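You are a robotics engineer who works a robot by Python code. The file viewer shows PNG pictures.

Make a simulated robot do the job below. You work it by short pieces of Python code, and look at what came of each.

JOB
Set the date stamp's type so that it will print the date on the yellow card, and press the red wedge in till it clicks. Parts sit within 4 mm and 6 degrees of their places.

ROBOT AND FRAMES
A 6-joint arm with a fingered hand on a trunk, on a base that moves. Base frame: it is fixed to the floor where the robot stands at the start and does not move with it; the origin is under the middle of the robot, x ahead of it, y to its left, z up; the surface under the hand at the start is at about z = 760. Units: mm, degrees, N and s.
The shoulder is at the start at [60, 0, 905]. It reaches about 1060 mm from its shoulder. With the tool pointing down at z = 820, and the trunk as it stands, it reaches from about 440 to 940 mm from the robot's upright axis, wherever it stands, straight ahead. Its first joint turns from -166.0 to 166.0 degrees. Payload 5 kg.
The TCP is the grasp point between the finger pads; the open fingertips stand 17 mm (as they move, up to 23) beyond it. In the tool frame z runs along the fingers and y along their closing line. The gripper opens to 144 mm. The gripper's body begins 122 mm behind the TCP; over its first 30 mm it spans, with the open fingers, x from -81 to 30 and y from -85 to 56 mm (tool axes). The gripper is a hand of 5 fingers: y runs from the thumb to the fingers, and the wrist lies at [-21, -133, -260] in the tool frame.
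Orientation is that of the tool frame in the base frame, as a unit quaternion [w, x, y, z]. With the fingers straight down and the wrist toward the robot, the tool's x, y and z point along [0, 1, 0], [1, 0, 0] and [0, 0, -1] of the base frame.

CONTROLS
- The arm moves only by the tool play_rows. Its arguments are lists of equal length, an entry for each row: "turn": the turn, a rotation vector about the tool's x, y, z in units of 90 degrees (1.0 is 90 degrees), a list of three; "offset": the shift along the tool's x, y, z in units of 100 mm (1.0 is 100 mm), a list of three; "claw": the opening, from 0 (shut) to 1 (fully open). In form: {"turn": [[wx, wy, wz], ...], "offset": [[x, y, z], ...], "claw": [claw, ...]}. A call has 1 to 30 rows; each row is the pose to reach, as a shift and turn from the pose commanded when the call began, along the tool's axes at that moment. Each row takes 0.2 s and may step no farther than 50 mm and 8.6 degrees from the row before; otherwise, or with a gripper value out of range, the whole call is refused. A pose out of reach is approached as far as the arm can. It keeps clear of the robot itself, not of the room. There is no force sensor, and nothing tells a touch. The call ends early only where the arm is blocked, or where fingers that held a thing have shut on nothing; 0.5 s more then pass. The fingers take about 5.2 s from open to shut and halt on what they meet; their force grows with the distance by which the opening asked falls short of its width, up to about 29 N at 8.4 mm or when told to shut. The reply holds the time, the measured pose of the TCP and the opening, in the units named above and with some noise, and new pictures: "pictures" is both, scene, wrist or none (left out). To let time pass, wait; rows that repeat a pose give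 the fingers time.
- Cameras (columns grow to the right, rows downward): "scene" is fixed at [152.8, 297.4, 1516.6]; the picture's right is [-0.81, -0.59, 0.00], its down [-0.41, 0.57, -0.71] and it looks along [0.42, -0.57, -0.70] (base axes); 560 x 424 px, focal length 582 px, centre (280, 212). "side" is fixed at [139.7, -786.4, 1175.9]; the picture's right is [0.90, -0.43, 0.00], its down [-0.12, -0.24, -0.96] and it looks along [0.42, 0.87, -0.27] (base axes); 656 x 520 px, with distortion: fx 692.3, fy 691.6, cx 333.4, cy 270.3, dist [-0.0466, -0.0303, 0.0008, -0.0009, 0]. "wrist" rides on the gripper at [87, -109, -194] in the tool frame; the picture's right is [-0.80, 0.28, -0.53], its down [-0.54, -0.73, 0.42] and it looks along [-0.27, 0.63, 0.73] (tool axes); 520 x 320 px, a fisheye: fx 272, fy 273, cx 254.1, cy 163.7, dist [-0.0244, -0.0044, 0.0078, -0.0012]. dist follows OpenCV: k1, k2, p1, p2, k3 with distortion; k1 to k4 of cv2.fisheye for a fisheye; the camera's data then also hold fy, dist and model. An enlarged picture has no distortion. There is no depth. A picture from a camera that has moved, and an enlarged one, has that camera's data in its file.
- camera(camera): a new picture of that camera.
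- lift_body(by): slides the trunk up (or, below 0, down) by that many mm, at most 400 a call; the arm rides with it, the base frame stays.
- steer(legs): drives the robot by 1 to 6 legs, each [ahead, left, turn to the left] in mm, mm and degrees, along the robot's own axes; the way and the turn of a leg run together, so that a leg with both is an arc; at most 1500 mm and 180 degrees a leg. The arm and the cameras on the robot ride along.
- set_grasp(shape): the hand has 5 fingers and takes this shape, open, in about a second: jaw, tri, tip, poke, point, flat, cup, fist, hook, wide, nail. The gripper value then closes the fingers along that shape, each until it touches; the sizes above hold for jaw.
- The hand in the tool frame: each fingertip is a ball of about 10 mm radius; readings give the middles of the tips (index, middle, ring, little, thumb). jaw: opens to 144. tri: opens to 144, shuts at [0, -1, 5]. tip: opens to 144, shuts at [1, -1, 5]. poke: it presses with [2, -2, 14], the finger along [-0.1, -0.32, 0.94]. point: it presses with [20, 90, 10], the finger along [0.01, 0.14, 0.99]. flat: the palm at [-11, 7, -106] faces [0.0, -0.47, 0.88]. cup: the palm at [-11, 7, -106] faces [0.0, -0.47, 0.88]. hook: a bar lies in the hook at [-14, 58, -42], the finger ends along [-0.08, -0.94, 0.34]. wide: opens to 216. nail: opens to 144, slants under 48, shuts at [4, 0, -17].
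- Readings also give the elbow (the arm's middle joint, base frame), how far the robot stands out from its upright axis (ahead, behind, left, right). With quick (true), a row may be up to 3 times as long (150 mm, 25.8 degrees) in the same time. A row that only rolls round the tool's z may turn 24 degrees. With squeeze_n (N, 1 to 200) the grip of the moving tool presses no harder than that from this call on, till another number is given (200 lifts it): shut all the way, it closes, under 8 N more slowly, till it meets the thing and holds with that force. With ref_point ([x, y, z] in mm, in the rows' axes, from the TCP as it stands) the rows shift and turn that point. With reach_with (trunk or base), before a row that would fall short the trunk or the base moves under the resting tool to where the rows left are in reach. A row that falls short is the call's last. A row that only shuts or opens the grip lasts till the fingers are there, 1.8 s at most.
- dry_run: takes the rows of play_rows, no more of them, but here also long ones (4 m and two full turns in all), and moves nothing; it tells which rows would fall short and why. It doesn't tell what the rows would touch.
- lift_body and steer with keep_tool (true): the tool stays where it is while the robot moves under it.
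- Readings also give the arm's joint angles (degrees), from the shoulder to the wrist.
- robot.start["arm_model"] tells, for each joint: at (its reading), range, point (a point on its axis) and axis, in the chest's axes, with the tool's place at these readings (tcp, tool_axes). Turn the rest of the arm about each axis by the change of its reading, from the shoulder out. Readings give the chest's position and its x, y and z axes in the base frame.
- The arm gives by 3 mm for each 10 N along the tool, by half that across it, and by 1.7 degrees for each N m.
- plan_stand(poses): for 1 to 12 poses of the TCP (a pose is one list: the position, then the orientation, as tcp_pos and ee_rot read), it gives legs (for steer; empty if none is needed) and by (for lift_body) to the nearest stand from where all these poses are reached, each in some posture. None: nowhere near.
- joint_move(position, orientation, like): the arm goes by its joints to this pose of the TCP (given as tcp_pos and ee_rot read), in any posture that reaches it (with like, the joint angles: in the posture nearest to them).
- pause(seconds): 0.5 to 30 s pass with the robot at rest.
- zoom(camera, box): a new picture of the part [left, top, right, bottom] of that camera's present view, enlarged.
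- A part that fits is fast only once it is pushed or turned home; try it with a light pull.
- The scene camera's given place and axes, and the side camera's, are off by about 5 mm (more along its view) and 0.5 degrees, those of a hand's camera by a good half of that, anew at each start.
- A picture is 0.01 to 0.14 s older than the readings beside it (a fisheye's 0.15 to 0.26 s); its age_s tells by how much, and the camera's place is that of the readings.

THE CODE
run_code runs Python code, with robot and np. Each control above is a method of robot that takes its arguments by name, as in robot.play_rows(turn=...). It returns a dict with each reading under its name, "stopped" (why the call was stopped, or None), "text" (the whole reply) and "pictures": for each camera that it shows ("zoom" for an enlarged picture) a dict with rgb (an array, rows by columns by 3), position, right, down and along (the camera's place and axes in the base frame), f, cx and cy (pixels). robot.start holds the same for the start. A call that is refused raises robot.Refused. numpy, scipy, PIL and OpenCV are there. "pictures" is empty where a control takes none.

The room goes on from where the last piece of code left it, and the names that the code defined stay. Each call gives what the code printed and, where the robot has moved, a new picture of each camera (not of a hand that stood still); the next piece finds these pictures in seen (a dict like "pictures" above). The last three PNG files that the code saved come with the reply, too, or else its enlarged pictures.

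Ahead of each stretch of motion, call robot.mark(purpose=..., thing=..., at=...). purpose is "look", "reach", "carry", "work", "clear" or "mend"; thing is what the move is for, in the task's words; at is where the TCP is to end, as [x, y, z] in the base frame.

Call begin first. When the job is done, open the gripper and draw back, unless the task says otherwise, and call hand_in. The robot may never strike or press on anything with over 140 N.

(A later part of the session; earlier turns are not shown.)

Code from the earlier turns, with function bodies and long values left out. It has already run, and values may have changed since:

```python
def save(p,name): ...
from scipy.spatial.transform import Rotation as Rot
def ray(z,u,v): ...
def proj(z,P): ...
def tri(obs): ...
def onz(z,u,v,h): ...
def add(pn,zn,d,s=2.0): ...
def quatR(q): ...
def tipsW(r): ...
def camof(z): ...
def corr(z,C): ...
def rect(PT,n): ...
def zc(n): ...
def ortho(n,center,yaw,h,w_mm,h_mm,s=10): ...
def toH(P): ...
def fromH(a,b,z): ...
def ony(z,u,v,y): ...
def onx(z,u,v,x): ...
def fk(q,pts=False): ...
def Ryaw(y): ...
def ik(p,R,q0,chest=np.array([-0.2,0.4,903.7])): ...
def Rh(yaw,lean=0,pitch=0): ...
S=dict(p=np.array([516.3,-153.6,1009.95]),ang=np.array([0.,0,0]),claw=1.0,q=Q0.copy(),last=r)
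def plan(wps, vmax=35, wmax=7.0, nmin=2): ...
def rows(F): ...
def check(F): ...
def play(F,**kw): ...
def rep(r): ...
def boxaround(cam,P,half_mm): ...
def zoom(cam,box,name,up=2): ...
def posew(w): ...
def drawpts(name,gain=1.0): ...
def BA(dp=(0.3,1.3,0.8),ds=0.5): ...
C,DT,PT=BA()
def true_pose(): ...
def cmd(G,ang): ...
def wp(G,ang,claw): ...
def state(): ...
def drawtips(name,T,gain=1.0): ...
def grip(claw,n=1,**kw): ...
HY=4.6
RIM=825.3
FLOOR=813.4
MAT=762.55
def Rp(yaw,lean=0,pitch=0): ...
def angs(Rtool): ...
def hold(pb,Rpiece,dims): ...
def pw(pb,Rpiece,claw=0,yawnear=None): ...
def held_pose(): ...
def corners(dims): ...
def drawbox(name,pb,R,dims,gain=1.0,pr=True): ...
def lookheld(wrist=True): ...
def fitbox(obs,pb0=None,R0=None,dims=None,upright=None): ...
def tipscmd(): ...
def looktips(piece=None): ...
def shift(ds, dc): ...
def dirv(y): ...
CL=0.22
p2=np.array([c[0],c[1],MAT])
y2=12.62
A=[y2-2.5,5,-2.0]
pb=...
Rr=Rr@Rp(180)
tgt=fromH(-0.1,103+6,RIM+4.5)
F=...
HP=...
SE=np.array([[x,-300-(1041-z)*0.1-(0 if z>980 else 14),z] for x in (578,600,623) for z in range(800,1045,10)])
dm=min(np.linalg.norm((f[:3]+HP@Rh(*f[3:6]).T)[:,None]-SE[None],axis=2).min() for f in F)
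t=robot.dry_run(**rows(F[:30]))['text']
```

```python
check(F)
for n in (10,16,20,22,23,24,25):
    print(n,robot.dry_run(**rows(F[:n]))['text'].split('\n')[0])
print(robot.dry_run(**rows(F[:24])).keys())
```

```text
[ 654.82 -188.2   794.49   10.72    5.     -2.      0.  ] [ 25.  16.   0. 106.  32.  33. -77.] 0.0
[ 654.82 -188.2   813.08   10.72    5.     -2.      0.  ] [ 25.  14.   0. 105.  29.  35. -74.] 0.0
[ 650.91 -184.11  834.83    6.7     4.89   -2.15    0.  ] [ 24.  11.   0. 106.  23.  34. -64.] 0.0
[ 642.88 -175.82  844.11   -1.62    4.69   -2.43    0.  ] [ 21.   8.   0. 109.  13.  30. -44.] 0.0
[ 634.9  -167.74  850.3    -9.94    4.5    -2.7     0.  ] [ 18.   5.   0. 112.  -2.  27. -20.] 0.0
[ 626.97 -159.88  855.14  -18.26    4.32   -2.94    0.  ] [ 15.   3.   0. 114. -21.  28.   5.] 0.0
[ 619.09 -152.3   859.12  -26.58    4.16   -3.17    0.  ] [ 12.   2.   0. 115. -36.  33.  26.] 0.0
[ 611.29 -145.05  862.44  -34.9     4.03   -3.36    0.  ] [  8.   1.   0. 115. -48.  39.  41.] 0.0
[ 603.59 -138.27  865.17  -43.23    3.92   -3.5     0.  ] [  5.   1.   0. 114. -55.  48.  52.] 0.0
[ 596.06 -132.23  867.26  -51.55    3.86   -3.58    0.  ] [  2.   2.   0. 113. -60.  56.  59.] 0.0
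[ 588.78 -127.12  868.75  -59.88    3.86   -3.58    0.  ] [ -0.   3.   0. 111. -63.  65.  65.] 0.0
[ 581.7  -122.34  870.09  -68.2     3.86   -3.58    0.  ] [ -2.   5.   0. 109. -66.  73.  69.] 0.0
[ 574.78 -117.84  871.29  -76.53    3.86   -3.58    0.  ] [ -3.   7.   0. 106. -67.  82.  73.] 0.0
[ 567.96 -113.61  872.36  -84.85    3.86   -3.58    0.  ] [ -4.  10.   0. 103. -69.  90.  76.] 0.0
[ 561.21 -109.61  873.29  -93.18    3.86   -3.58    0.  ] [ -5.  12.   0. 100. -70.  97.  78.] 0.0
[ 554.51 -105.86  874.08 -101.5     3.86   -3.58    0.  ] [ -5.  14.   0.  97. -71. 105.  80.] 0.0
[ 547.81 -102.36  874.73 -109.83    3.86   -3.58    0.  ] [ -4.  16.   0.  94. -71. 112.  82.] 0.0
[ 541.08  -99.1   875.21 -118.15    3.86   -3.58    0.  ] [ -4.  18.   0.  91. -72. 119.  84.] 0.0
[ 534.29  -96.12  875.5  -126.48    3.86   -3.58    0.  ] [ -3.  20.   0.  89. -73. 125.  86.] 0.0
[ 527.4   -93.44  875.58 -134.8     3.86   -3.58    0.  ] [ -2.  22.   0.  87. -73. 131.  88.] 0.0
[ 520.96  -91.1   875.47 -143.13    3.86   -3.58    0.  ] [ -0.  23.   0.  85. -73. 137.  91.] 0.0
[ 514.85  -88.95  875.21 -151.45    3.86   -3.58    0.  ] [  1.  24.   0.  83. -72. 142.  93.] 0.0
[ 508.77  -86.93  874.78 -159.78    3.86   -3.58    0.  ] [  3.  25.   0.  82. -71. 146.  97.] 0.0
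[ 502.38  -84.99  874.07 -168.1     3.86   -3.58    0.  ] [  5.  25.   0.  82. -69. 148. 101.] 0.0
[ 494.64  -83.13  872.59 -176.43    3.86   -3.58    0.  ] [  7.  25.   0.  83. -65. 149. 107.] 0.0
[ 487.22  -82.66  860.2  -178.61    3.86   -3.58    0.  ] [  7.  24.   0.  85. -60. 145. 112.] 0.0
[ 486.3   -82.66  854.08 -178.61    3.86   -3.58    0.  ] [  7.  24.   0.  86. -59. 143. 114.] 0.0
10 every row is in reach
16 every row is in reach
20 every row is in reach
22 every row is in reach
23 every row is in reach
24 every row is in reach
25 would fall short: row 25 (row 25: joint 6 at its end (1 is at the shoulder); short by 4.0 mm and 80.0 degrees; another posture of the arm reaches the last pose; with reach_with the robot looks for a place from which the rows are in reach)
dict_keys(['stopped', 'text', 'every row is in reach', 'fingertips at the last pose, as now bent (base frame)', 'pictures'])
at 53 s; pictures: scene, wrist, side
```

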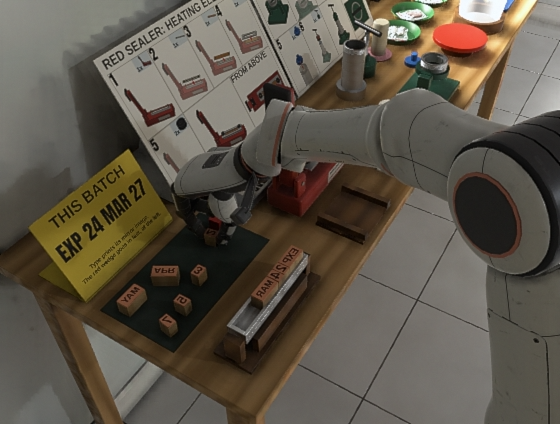

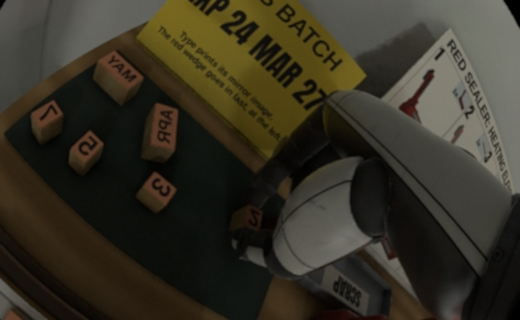

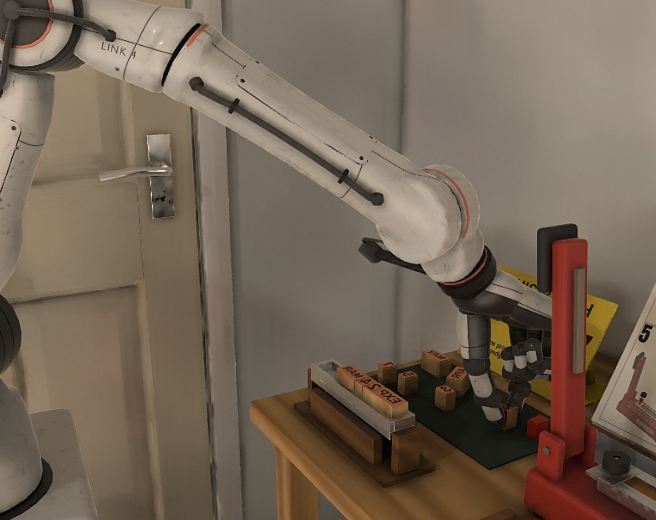

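```python
def rows(F):
    R0=Rh(*S['ang']);T=[];prev=np.zeros(3)
    for f in F:
        v=Rot.from_matrix(R0.T@Rh(*f[3:6])).as_rotvec();n=np.linalg.norm(v)
        if n>1:
            v2=v*(1-2*np.pi/n)
            if np.linalg.norm(v2-prev)<np.linalg.norm(v-prev): v=v2
        prev=v;T.append((v/(np.pi/2)).tolist())
    return dict(turn=T,offset=[(R0.T@(f[:3]-S['p'])/100).tolist() for f in F],claw=[float(np.clip(f[6],0,1)) for f in F])
t=robot.dry_run(**rows(F))['text'];print(t)
if t.startswith('every row'):
    r=play(F);state();lookheld()
```

```text
every row is in reach
fingertips at the last pose, as now bent (base frame): [[466.0, -86.0, 850.0], [496.0, -73.0, 929.0], [501.0, -53.0, 941.0], [501.0, -38.0, 952.0], [504.0, -82.0, 849.0]]
t 58.9 cmd [486.3  -82.66 854.08] [-178.61    3.86   -3.58] err [0.3  1.06 0.32] rot err [-0.09 -0.07  0.11] w 16.2
 tips tool [1.5, 20.6, 5.4] [-2.8, -18.2, 4.1] world [465.74 -83.29 850.19] [504.44 -78.07 849.38] q [7.3, 24.1, 0.0, 86.0, -59.1, 142.9, 113.8] chest [1.2, -0.3, 905.0]
bias now [2.06 1.24 0.92] roterr [-0.03  0.04  0.09] pinch [486.3  -80.56 850.4 ] gap 18.8 yaw -172.3 elev 1.3
sh: FL 714 340; bFL 714 567; FR 788 387; bFR 791 619; NR 613 427; bNR 611 663; NL 540 378; bNL 536 609; 
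ch: FL 674 537; bFL 684 732; FR 778 411; bFR 789 601; NR 994 519; bNR 1008 711; NL 893 647; bNL 904 845; 
wh: FL 737 543; bFL 553 627; FR 591 459; bFR 408 547; NR 648 238; bNR 472 330; NL 785 322; bNL 609 410;
at 59 s; pictures: scene, wrist, side, sh.png, ch.png, wh.png
```

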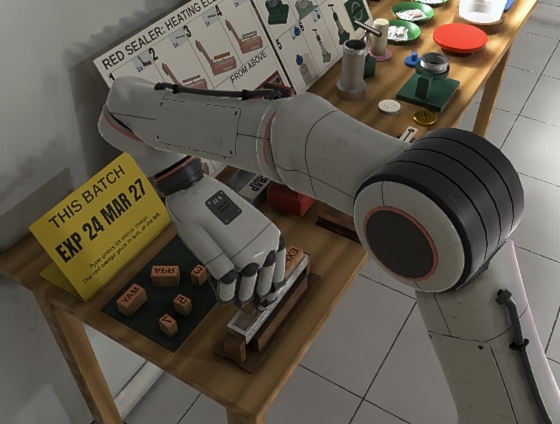

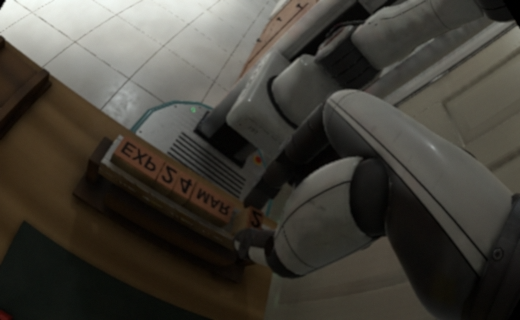

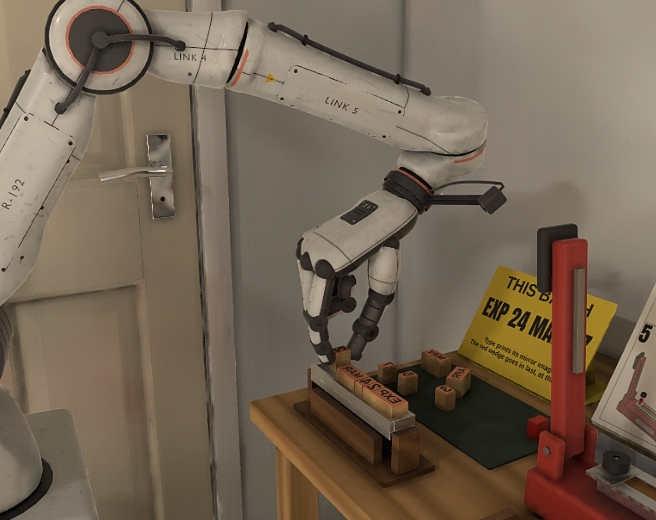

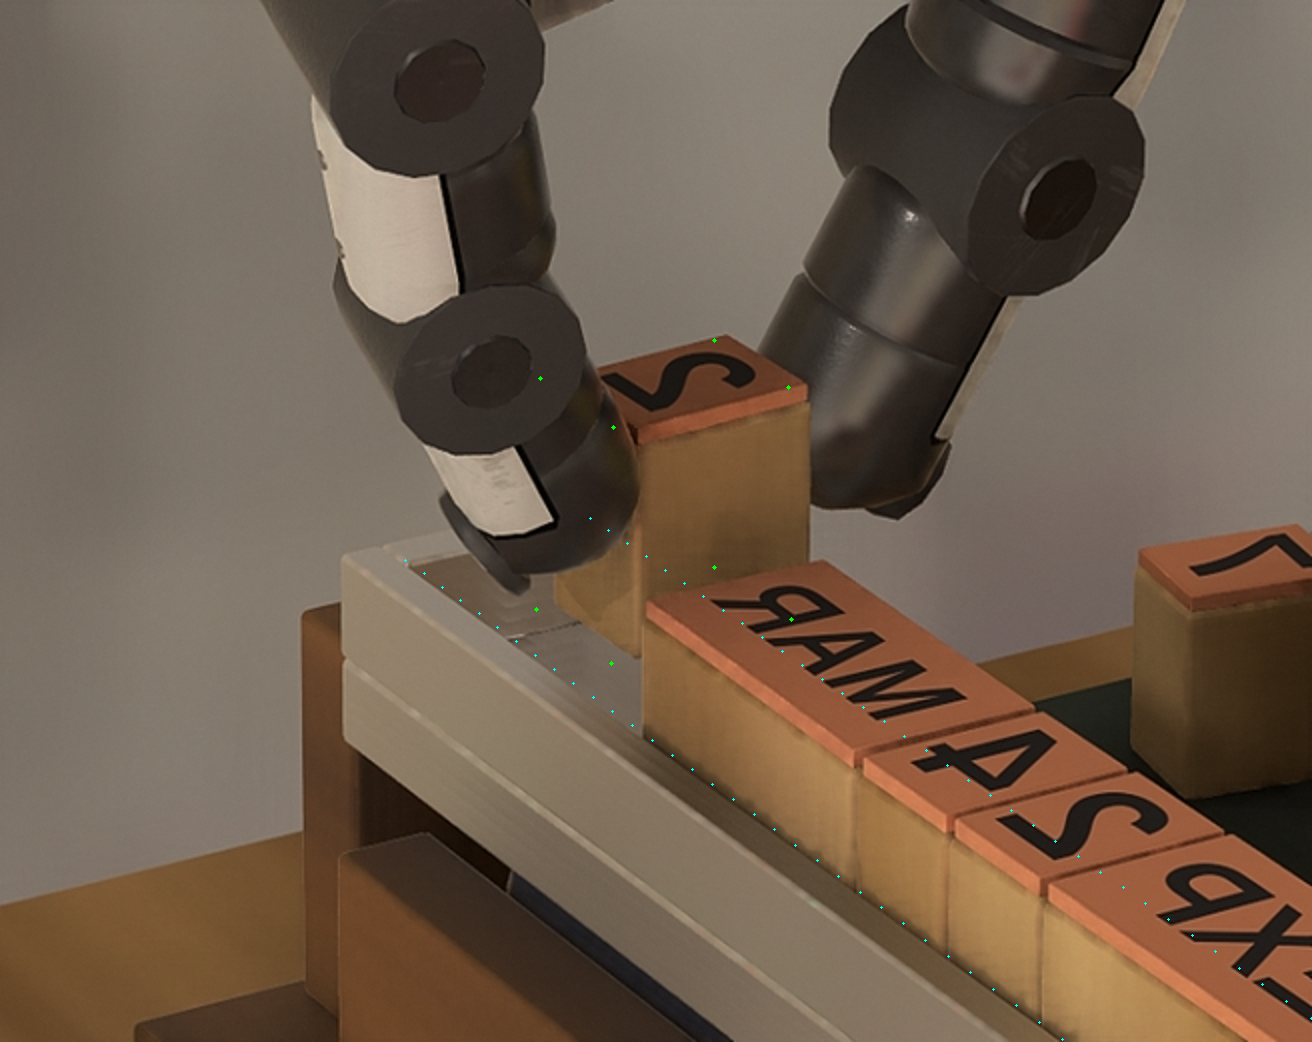

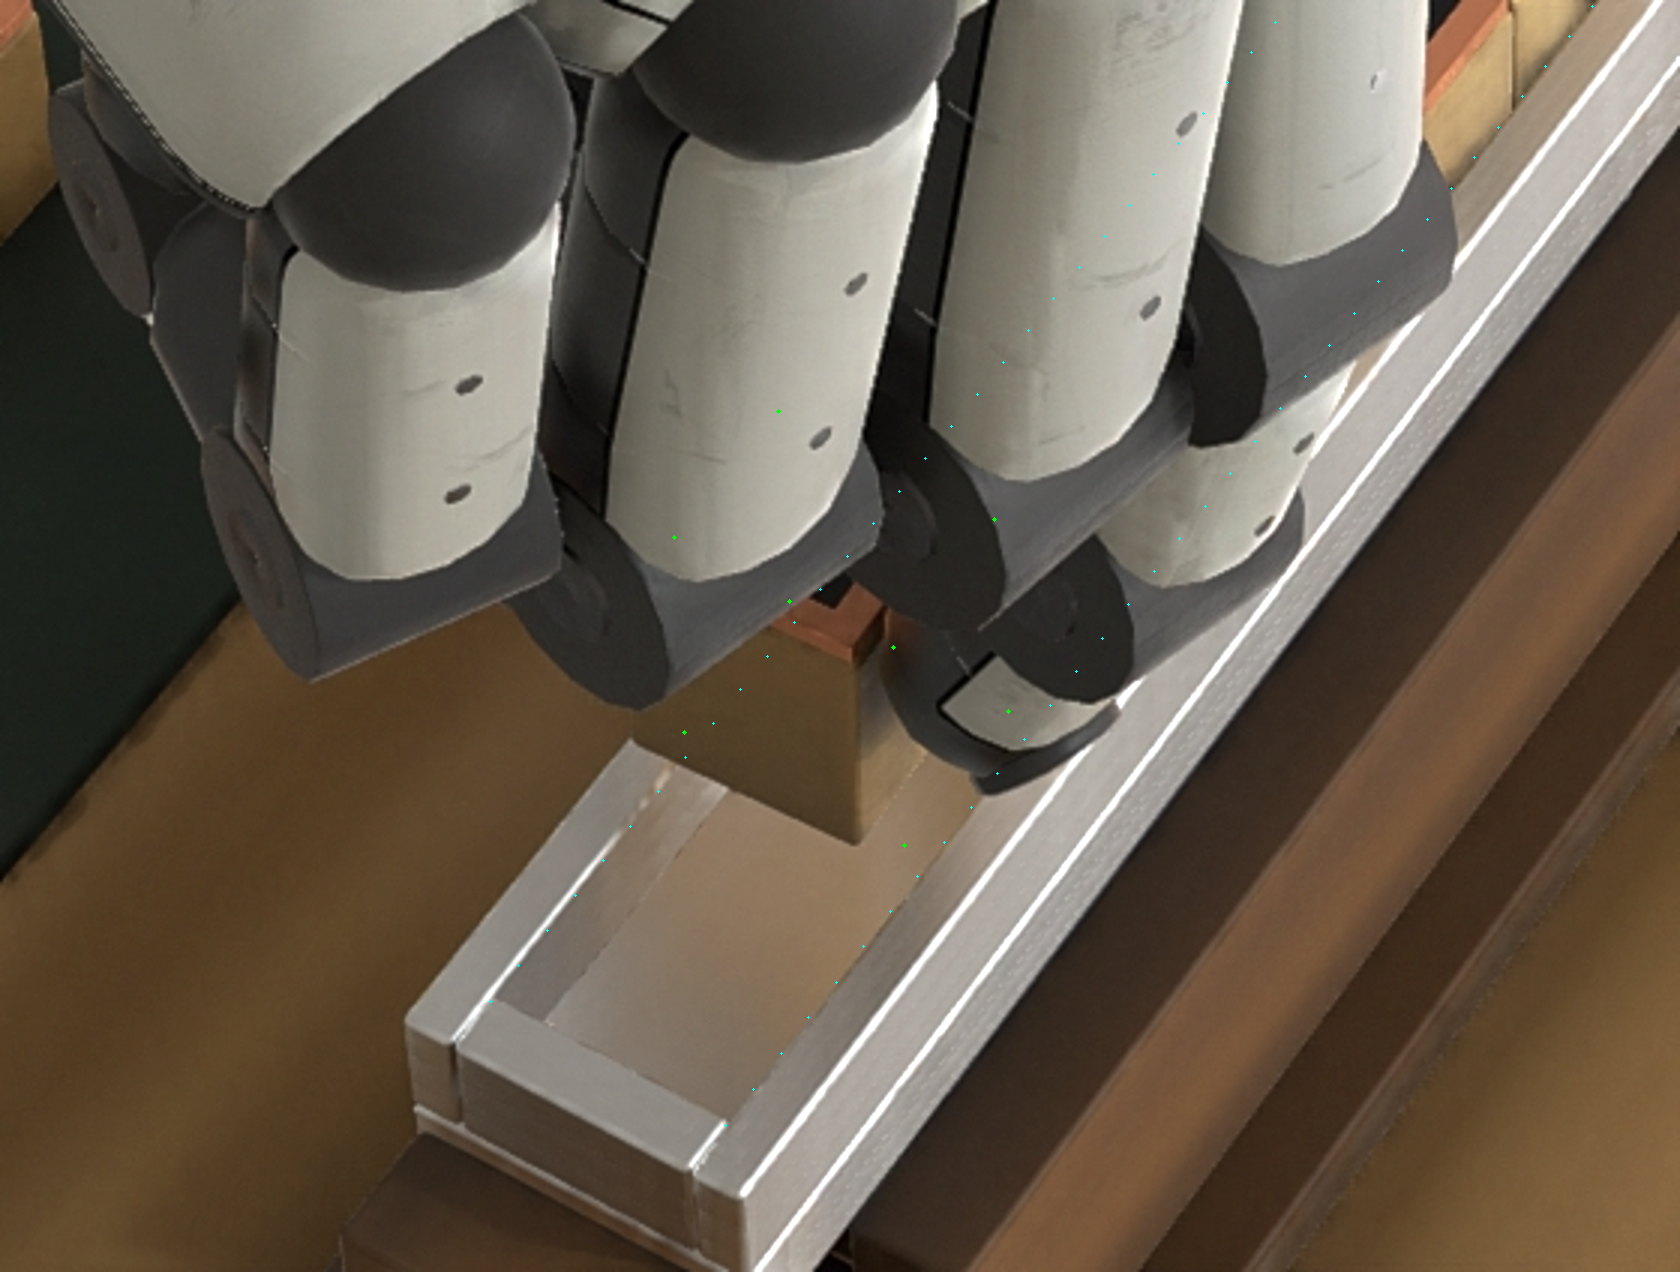

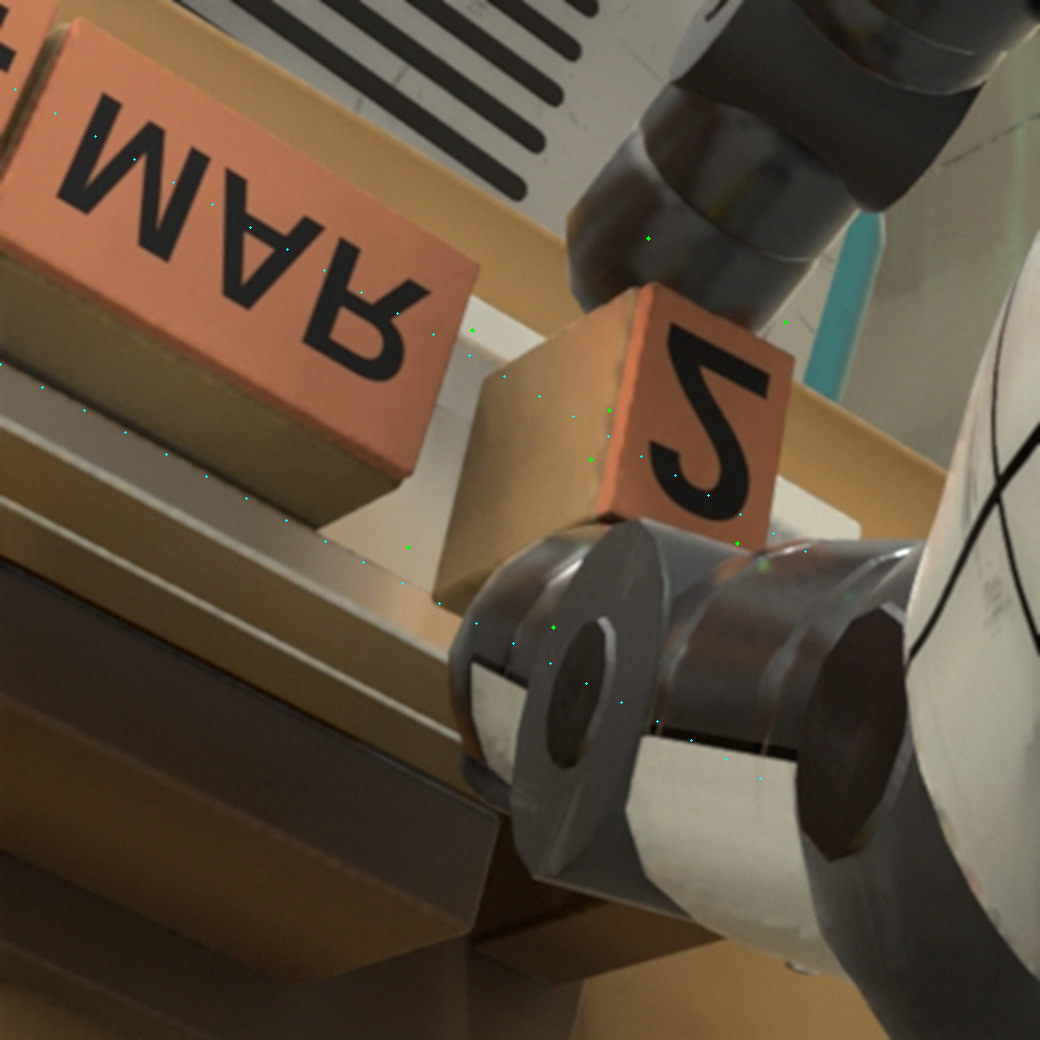

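```python
pb,Rr=fitbox(dict(sh=dict(FL=(727,335),FR=(807,386),NR=(638,429),bNL=(556,607),bNR=(638,659)),ch=dict(NL=(853,648),bFL=(633,739),bNL=(859,846)),wh=dict(NR=(655,282),NL=(794,355),FR=(610,513),bNR=(484,380),bFR=(433,598))))
```

```text
rms 0.72 max 1.6 pb [486.4  -78.36 828.86] slot [  3.56 111.13 828.86] rot about a,b,z [ 1.36 -0.97  2.61] wrist off [-1.39  1.33 -0.21]
 bottom corners [array([ 14.2, 119.6, 829.2]), array([ 14.9, 103.6, 828.9]), array([ -7.1, 102.6, 828.5]), array([ -7.8, 118.6, 828.9])]
at 59 s; pictures: none, as the robot has not moved
```

```python
hold(pb,Rr,(22,16,26))
F=plan([pw(fromH(-0.05,106.5,RIM+2),Rp(HY-0.3)),pw(fromH(-0.05,106.5,RIM-1.2),Rp(HY-0.3))],vmax=2.2,wmax=2)
r=play(F);state();lookheld()
```

```text
t 60.6 cmd [483.25 -86.93 849.42] [-181.62    2.42   -4.44] err [-0.15  1.23  0.28] rot err [0.12 0.13 0.26] w 16.2
 tips tool [1.5, 20.6, 5.4] [-2.8, -18.2, 4.1] world [462.11 -86.46 845.9 ] [500.99 -83.14 844.29] q [8.0, 24.9, 0.0, 86.0, -59.1, 143.5, 116.1] chest [1.2, -0.3, 905.0]
bias now [0.96 0.14 0.01] roterr [-0.02  0.24  0.12] pinch [482.1  -85.94 844.84] gap 18.8 yaw -175.3 elev 2.5
sh: FL 715 340; bFL 715 566; FR 789 388; bFR 792 620; NR 613 428; bNR 611 663; NL 541 379; bNL 537 608; 
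ch: FL 677 541; bFL 686 734; FR 780 416; bFR 791 604; NR 995 524; bNR 1008 715; NL 893 651; bNL 904 847; 
wh: FL 758 605; bFL 576 694; FR 607 530; bFR 425 623; NR 652 299; bNR 478 396; NL 793 375; bNL 619 468;
at 61 s; pictures: scene, wrist, side, sh.png, ch.png, wh.png
```

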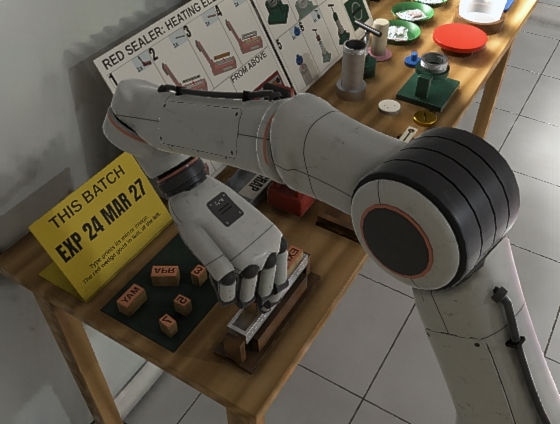

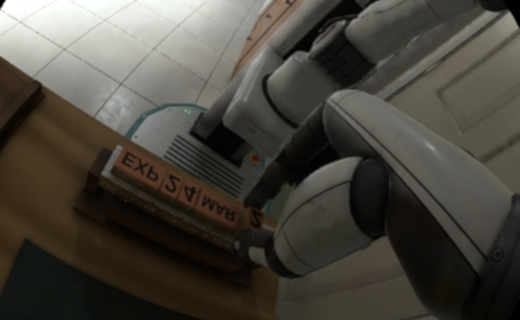

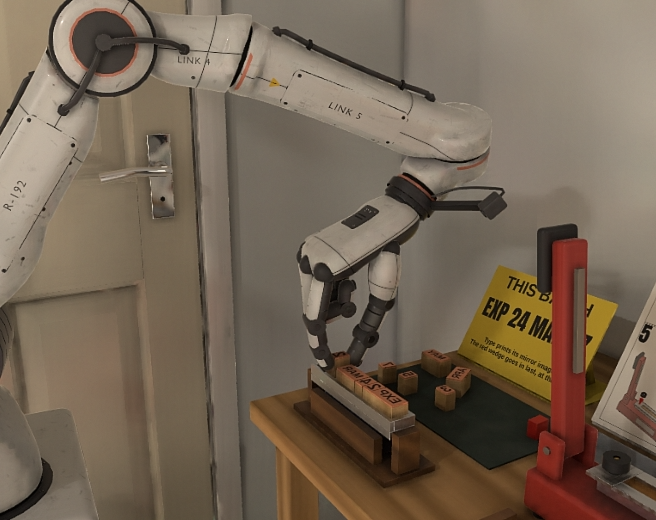

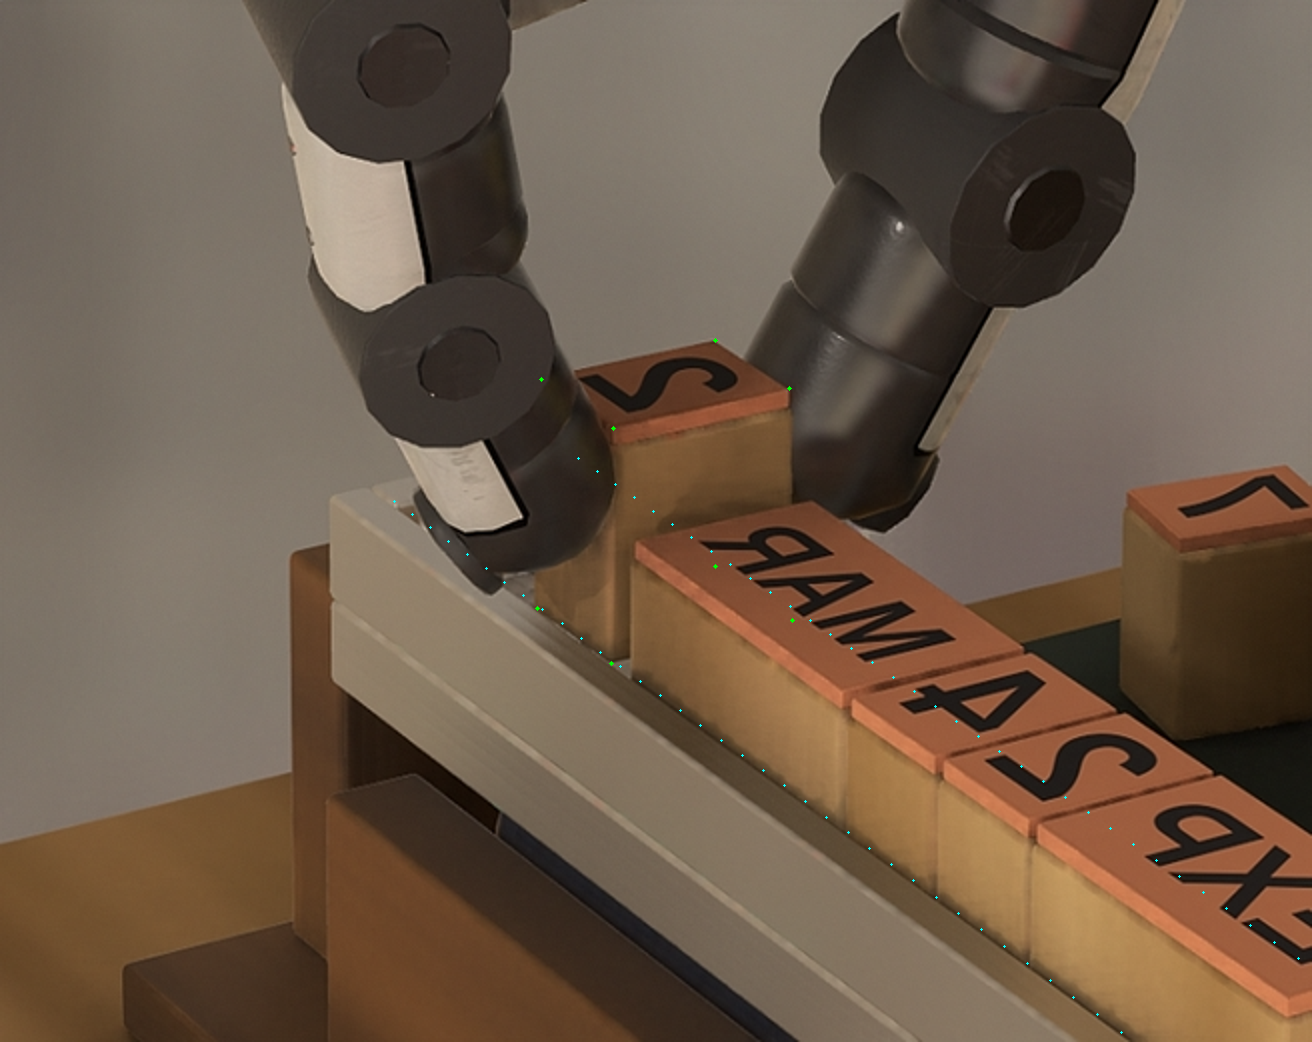

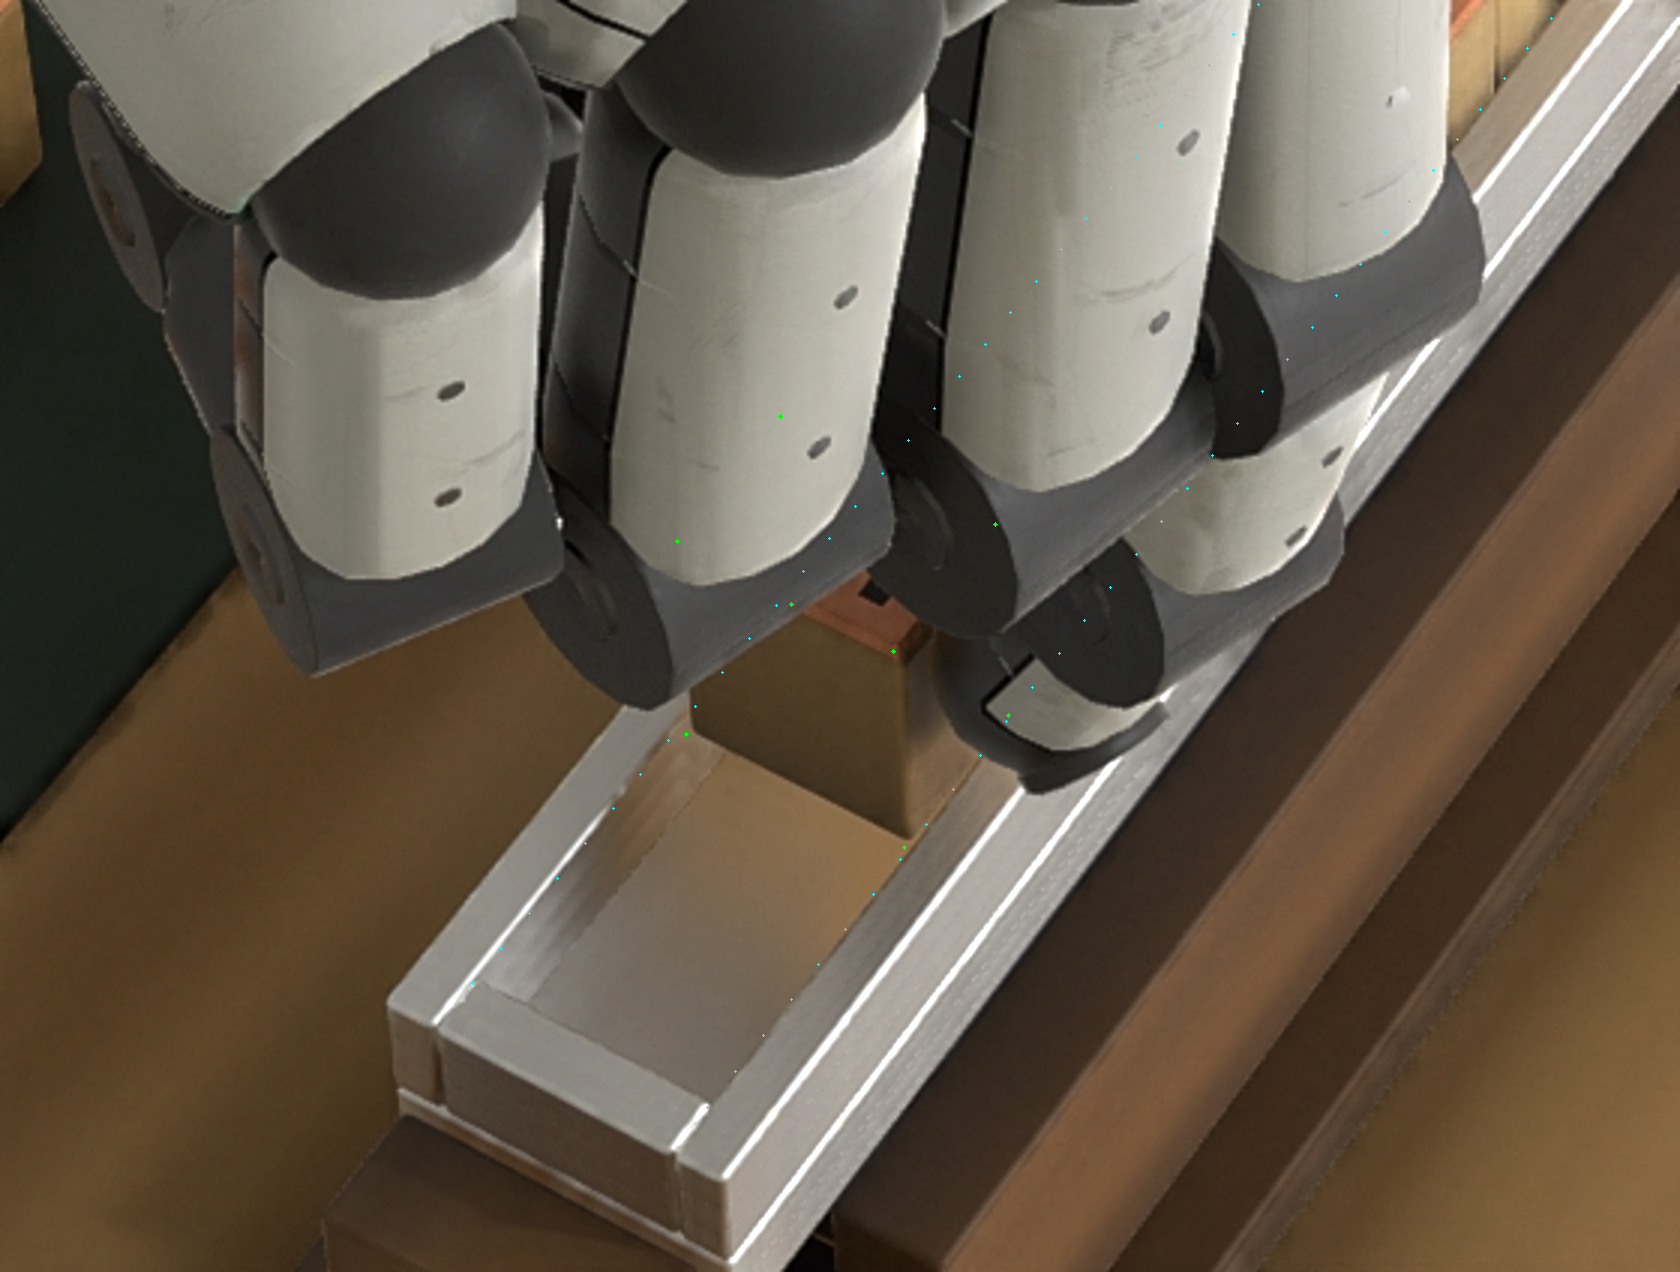

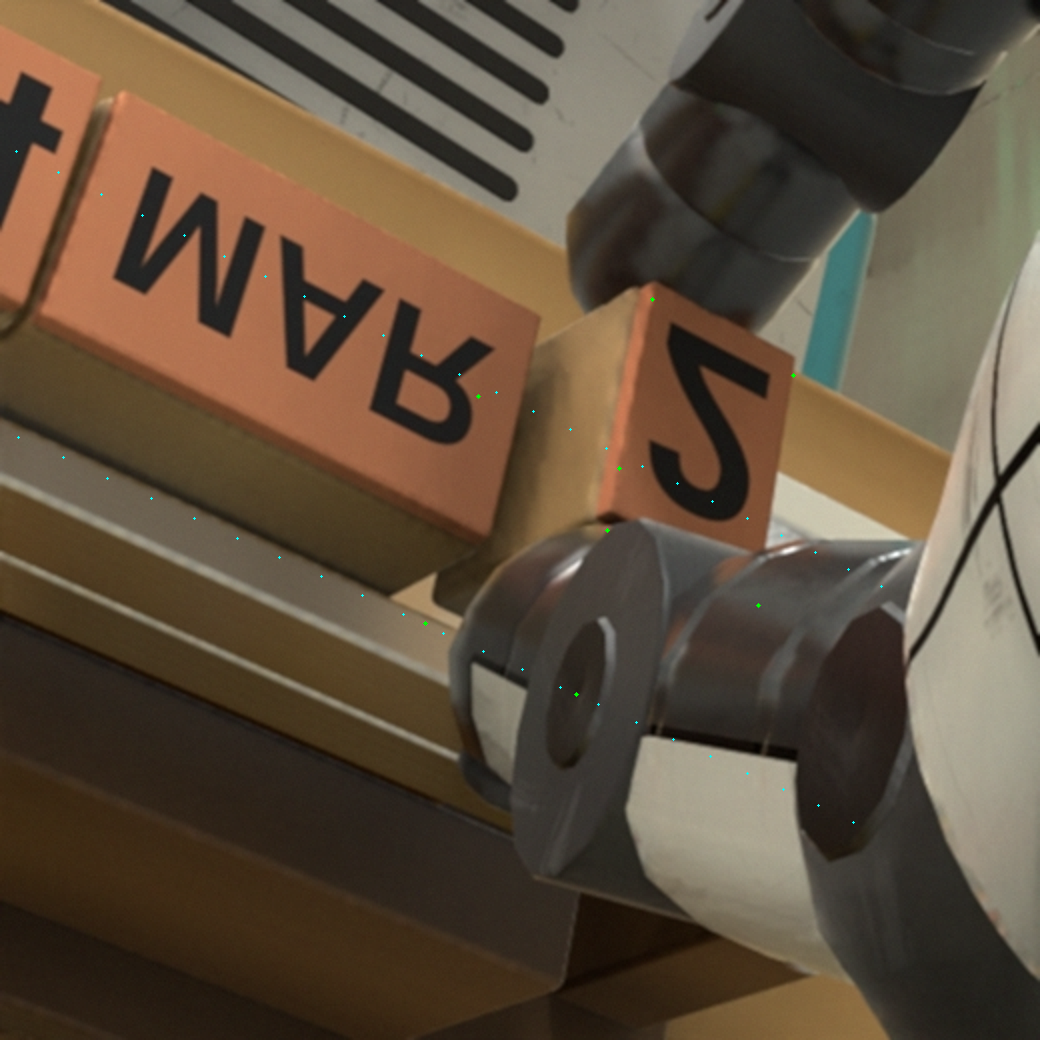

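```python
F=plan([pw(fromH(0.0,106.2,FLOOR+4),Rp(HY-0.3)),pw(fromH(0.0,102.9,FLOOR+2.0),Rp(HY-0.3))],vmax=3.2,wmax=1.2)
r=play(F);state()
pb,R=held_pose()
zoom('side',boxaround('side',pb+[0,0,10],30),'sh');drawbox('sh',pb,R,(22,16,26))
```

```text
t 62.0 cmd [483.59 -90.51 840.72] [-181.62    2.42   -4.44] err [0.11 0.61 1.78] rot err [0.12 0.13 0.26] w 16.2
 tips tool [1.5, 20.6, 5.4] [-2.8, -18.2, 4.1] world [462.71 -90.66 838.7 ] [501.59 -87.34 837.09] q [8.3, 25.3, 0.0, 86.5, -57.8, 141.5, 117.3] chest [1.2, -0.4, 905.0]
bias now [0.12 0.46 1.01] roterr [-0.    0.23  0.09] pinch [481.61 -89.21 837.15] gap 18.8 yaw -175.3 elev 2.5
sh: FL 709 335; bFL 709 560; FR 783 384; bFR 785 615; NR 607 425; bNR 606 660; NL 535 374; bNL 531 603;
at 62 s; pictures: scene, wrist, side, sh.png
```

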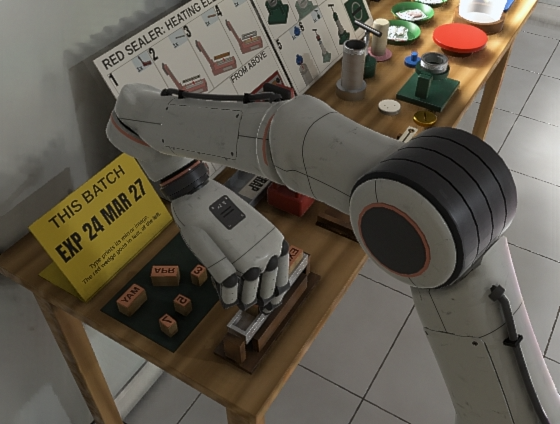

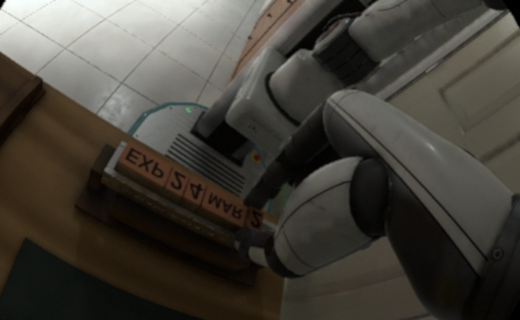

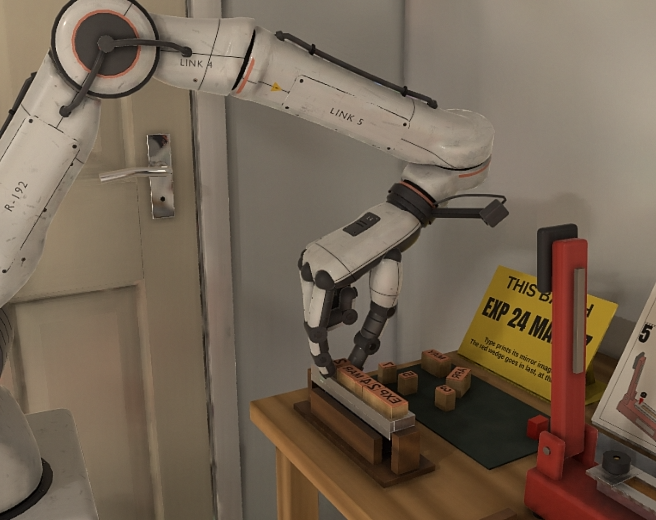

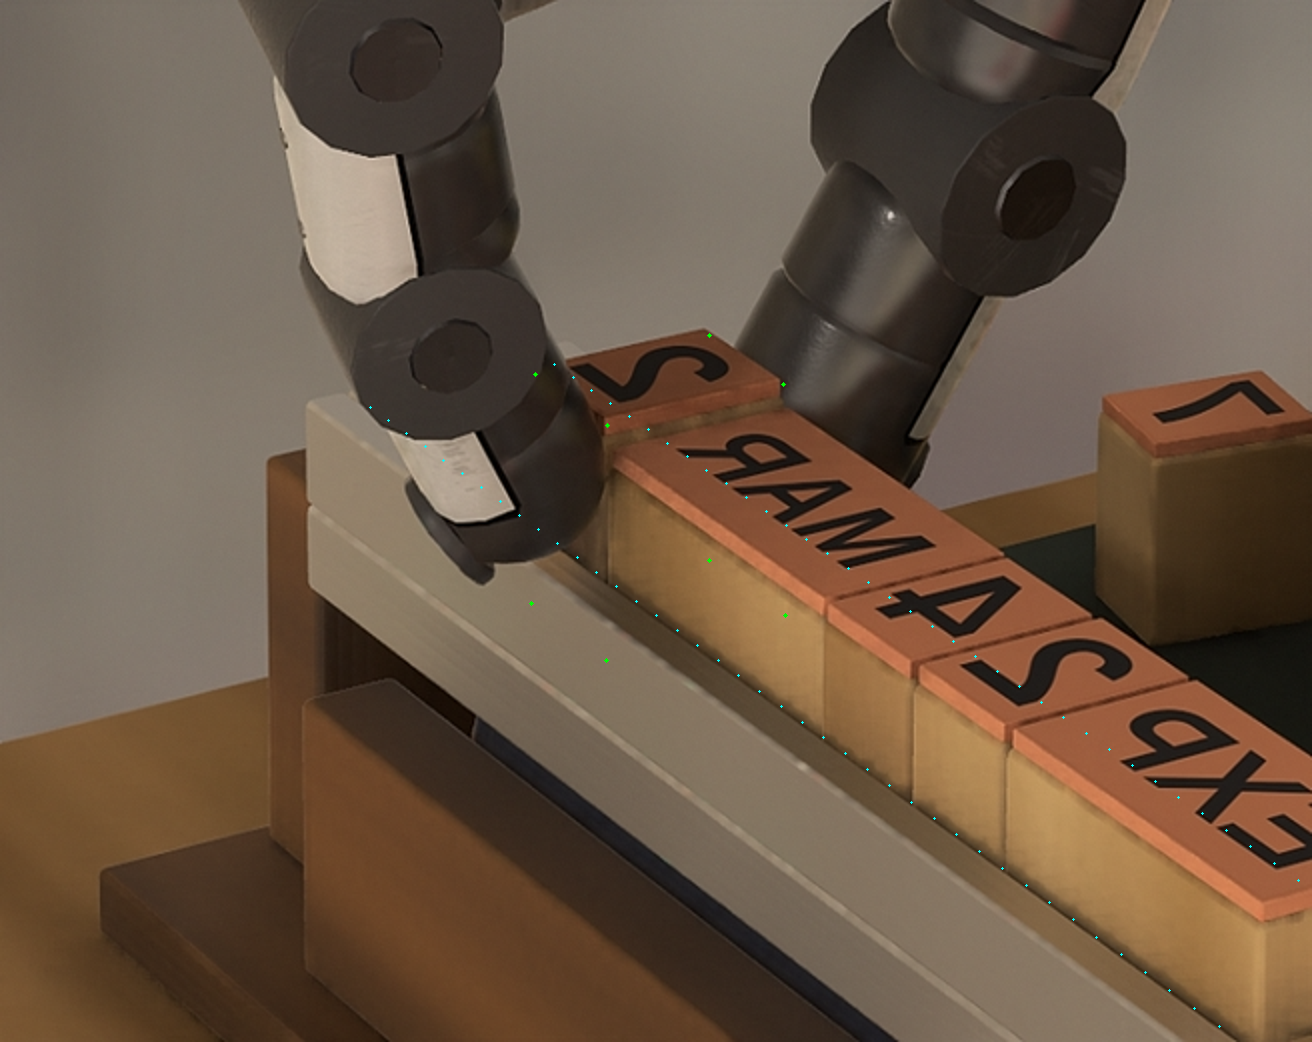

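```python
robot.mark(purpose='clear',thing='second type 2',at=(S['p']+[0,0,25]).round(1).tolist())
r=grip(0.22);p,R,T=state()
gap=np.linalg.norm(T[0]-T[1])-20.3
c=rect(PT,'7')[0];p7=np.array([c[0],c[1],MAT]);y7=-4.15;A=[y7-2.5,0,-2.0]
BIAS=np.array([1.0,-0.3,0.2]);GP=np.array([0.6,0.2,4.5])
F=plan([(S['p']+[0,0,25],S['ang'],CL),wp([535,-52,866],[-95,1,-3],CL),wp([p7[0]-6,p7[1]-3,830],[A[0]-4,0,-2],CL),wp([p7[0],p7[1],803],A,CL)],vmax=25,wmax=8.4);F[:,6]=CL
print(F[:,:4].round(0).tolist())
t=robot.dry_run(**rows(F))['text'];print(t.split('\n')[0])
if gap>26 and t.startswith('every row'):
    robot.mark(purpose='reach',thing='type 7',at=cmd([p7[0],p7[1],783],A).round(1).tolist())
    r=play(F);state();looktips('7')
```

```text
t 63.5 cmd [483.59 -90.51 840.72] [-181.62    2.42   -4.44] err [0.11 0.61 1.78] rot err [0.12 0.13 0.26] w 31.3
 tips tool [1.3, 26.3, 6.2] [0.1, -27.2, 4.3] world [456.97 -90.29 838.36] [510.47 -90.44 836.05] q [8.3, 25.3, 0.0, 86.5, -57.8, 141.5, 117.4] chest [1.2, -0.3, 905.0]
bias now [0.15 0.45 1.03] roterr [-0.03  0.22  0.1 ] pinch [483.19 -90.54 836.48] gap 33.2 yaw 179.7 elev 2.6
[[484.0, -91.0, 847.0, -182.0], [484.0, -91.0, 865.0, -182.0], [488.0, -87.0, 868.0, -174.0], [493.0, -83.0, 869.0, -165.0], [498.0, -79.0, 869.0, -157.0], [502.0, -76.0, 869.0, -149.0], [507.0, -72.0, 870.0, -141.0], [512.0, -68.0, 870.0, -133.0], [516.0, -64.0, 870.0, -124.0], [521.0, -61.0, 870.0, -116.0], [526.0, -57.0, 870.0, -108.0], [531.0, -53.0, 870.0, -100.0], [536.0, -50.0, 870.0, -92.0], [540.0, -46.0, 870.0, -83.0], [545.0, -43.0, 868.0, -75.0], [549.0, -40.0, 867.0, -67.0], [554.0, -36.0, 865.0, -59.0], [558.0, -33.0, 862.0, -51.0], [563.0, -30.0, 859.0, -42.0], [568.0, -26.0, 855.0, -34.0], [573.0, -23.0, 850.0, -26.0], [579.0, -19.0, 844.0, -18.0],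 [586.0, -15.0, 831.0, -10.0], [590.0, -13.0, 813.0, -7.0], [591.0, -12.0, 807.0, -7.0]]
every row is in reach
t 68.9 cmd [591.03 -12.5  807.29] [-6.65  0.   -2.  ] err [0.07 1.   0.31] rot err [0.04 0.13 0.16] w 35.8
 tips tool [8.1, 25.8, 6.2] [0.1, -27.2, 4.3] world [617.84  -6.38 802.25] [564.24  -8.34 802.42] q [2.6, -2.3, 0.0, 126.2, -12.8, 20.1, 5.3] chest [0.9, -0.2, 905.0]
bias now [ 1.62  0.52 -0.15] roterr [0.15 0.06 0.24] pinch [593.15  -7.82 801.88] gap 33.3 yaw 2.2 elev -0.1
cmd tips [[618.8   -7.76 802.19]
 [565.19  -9.57 802.24]]
at 69 s; pictures: scene, wrist, side, st.png, ct.png
```

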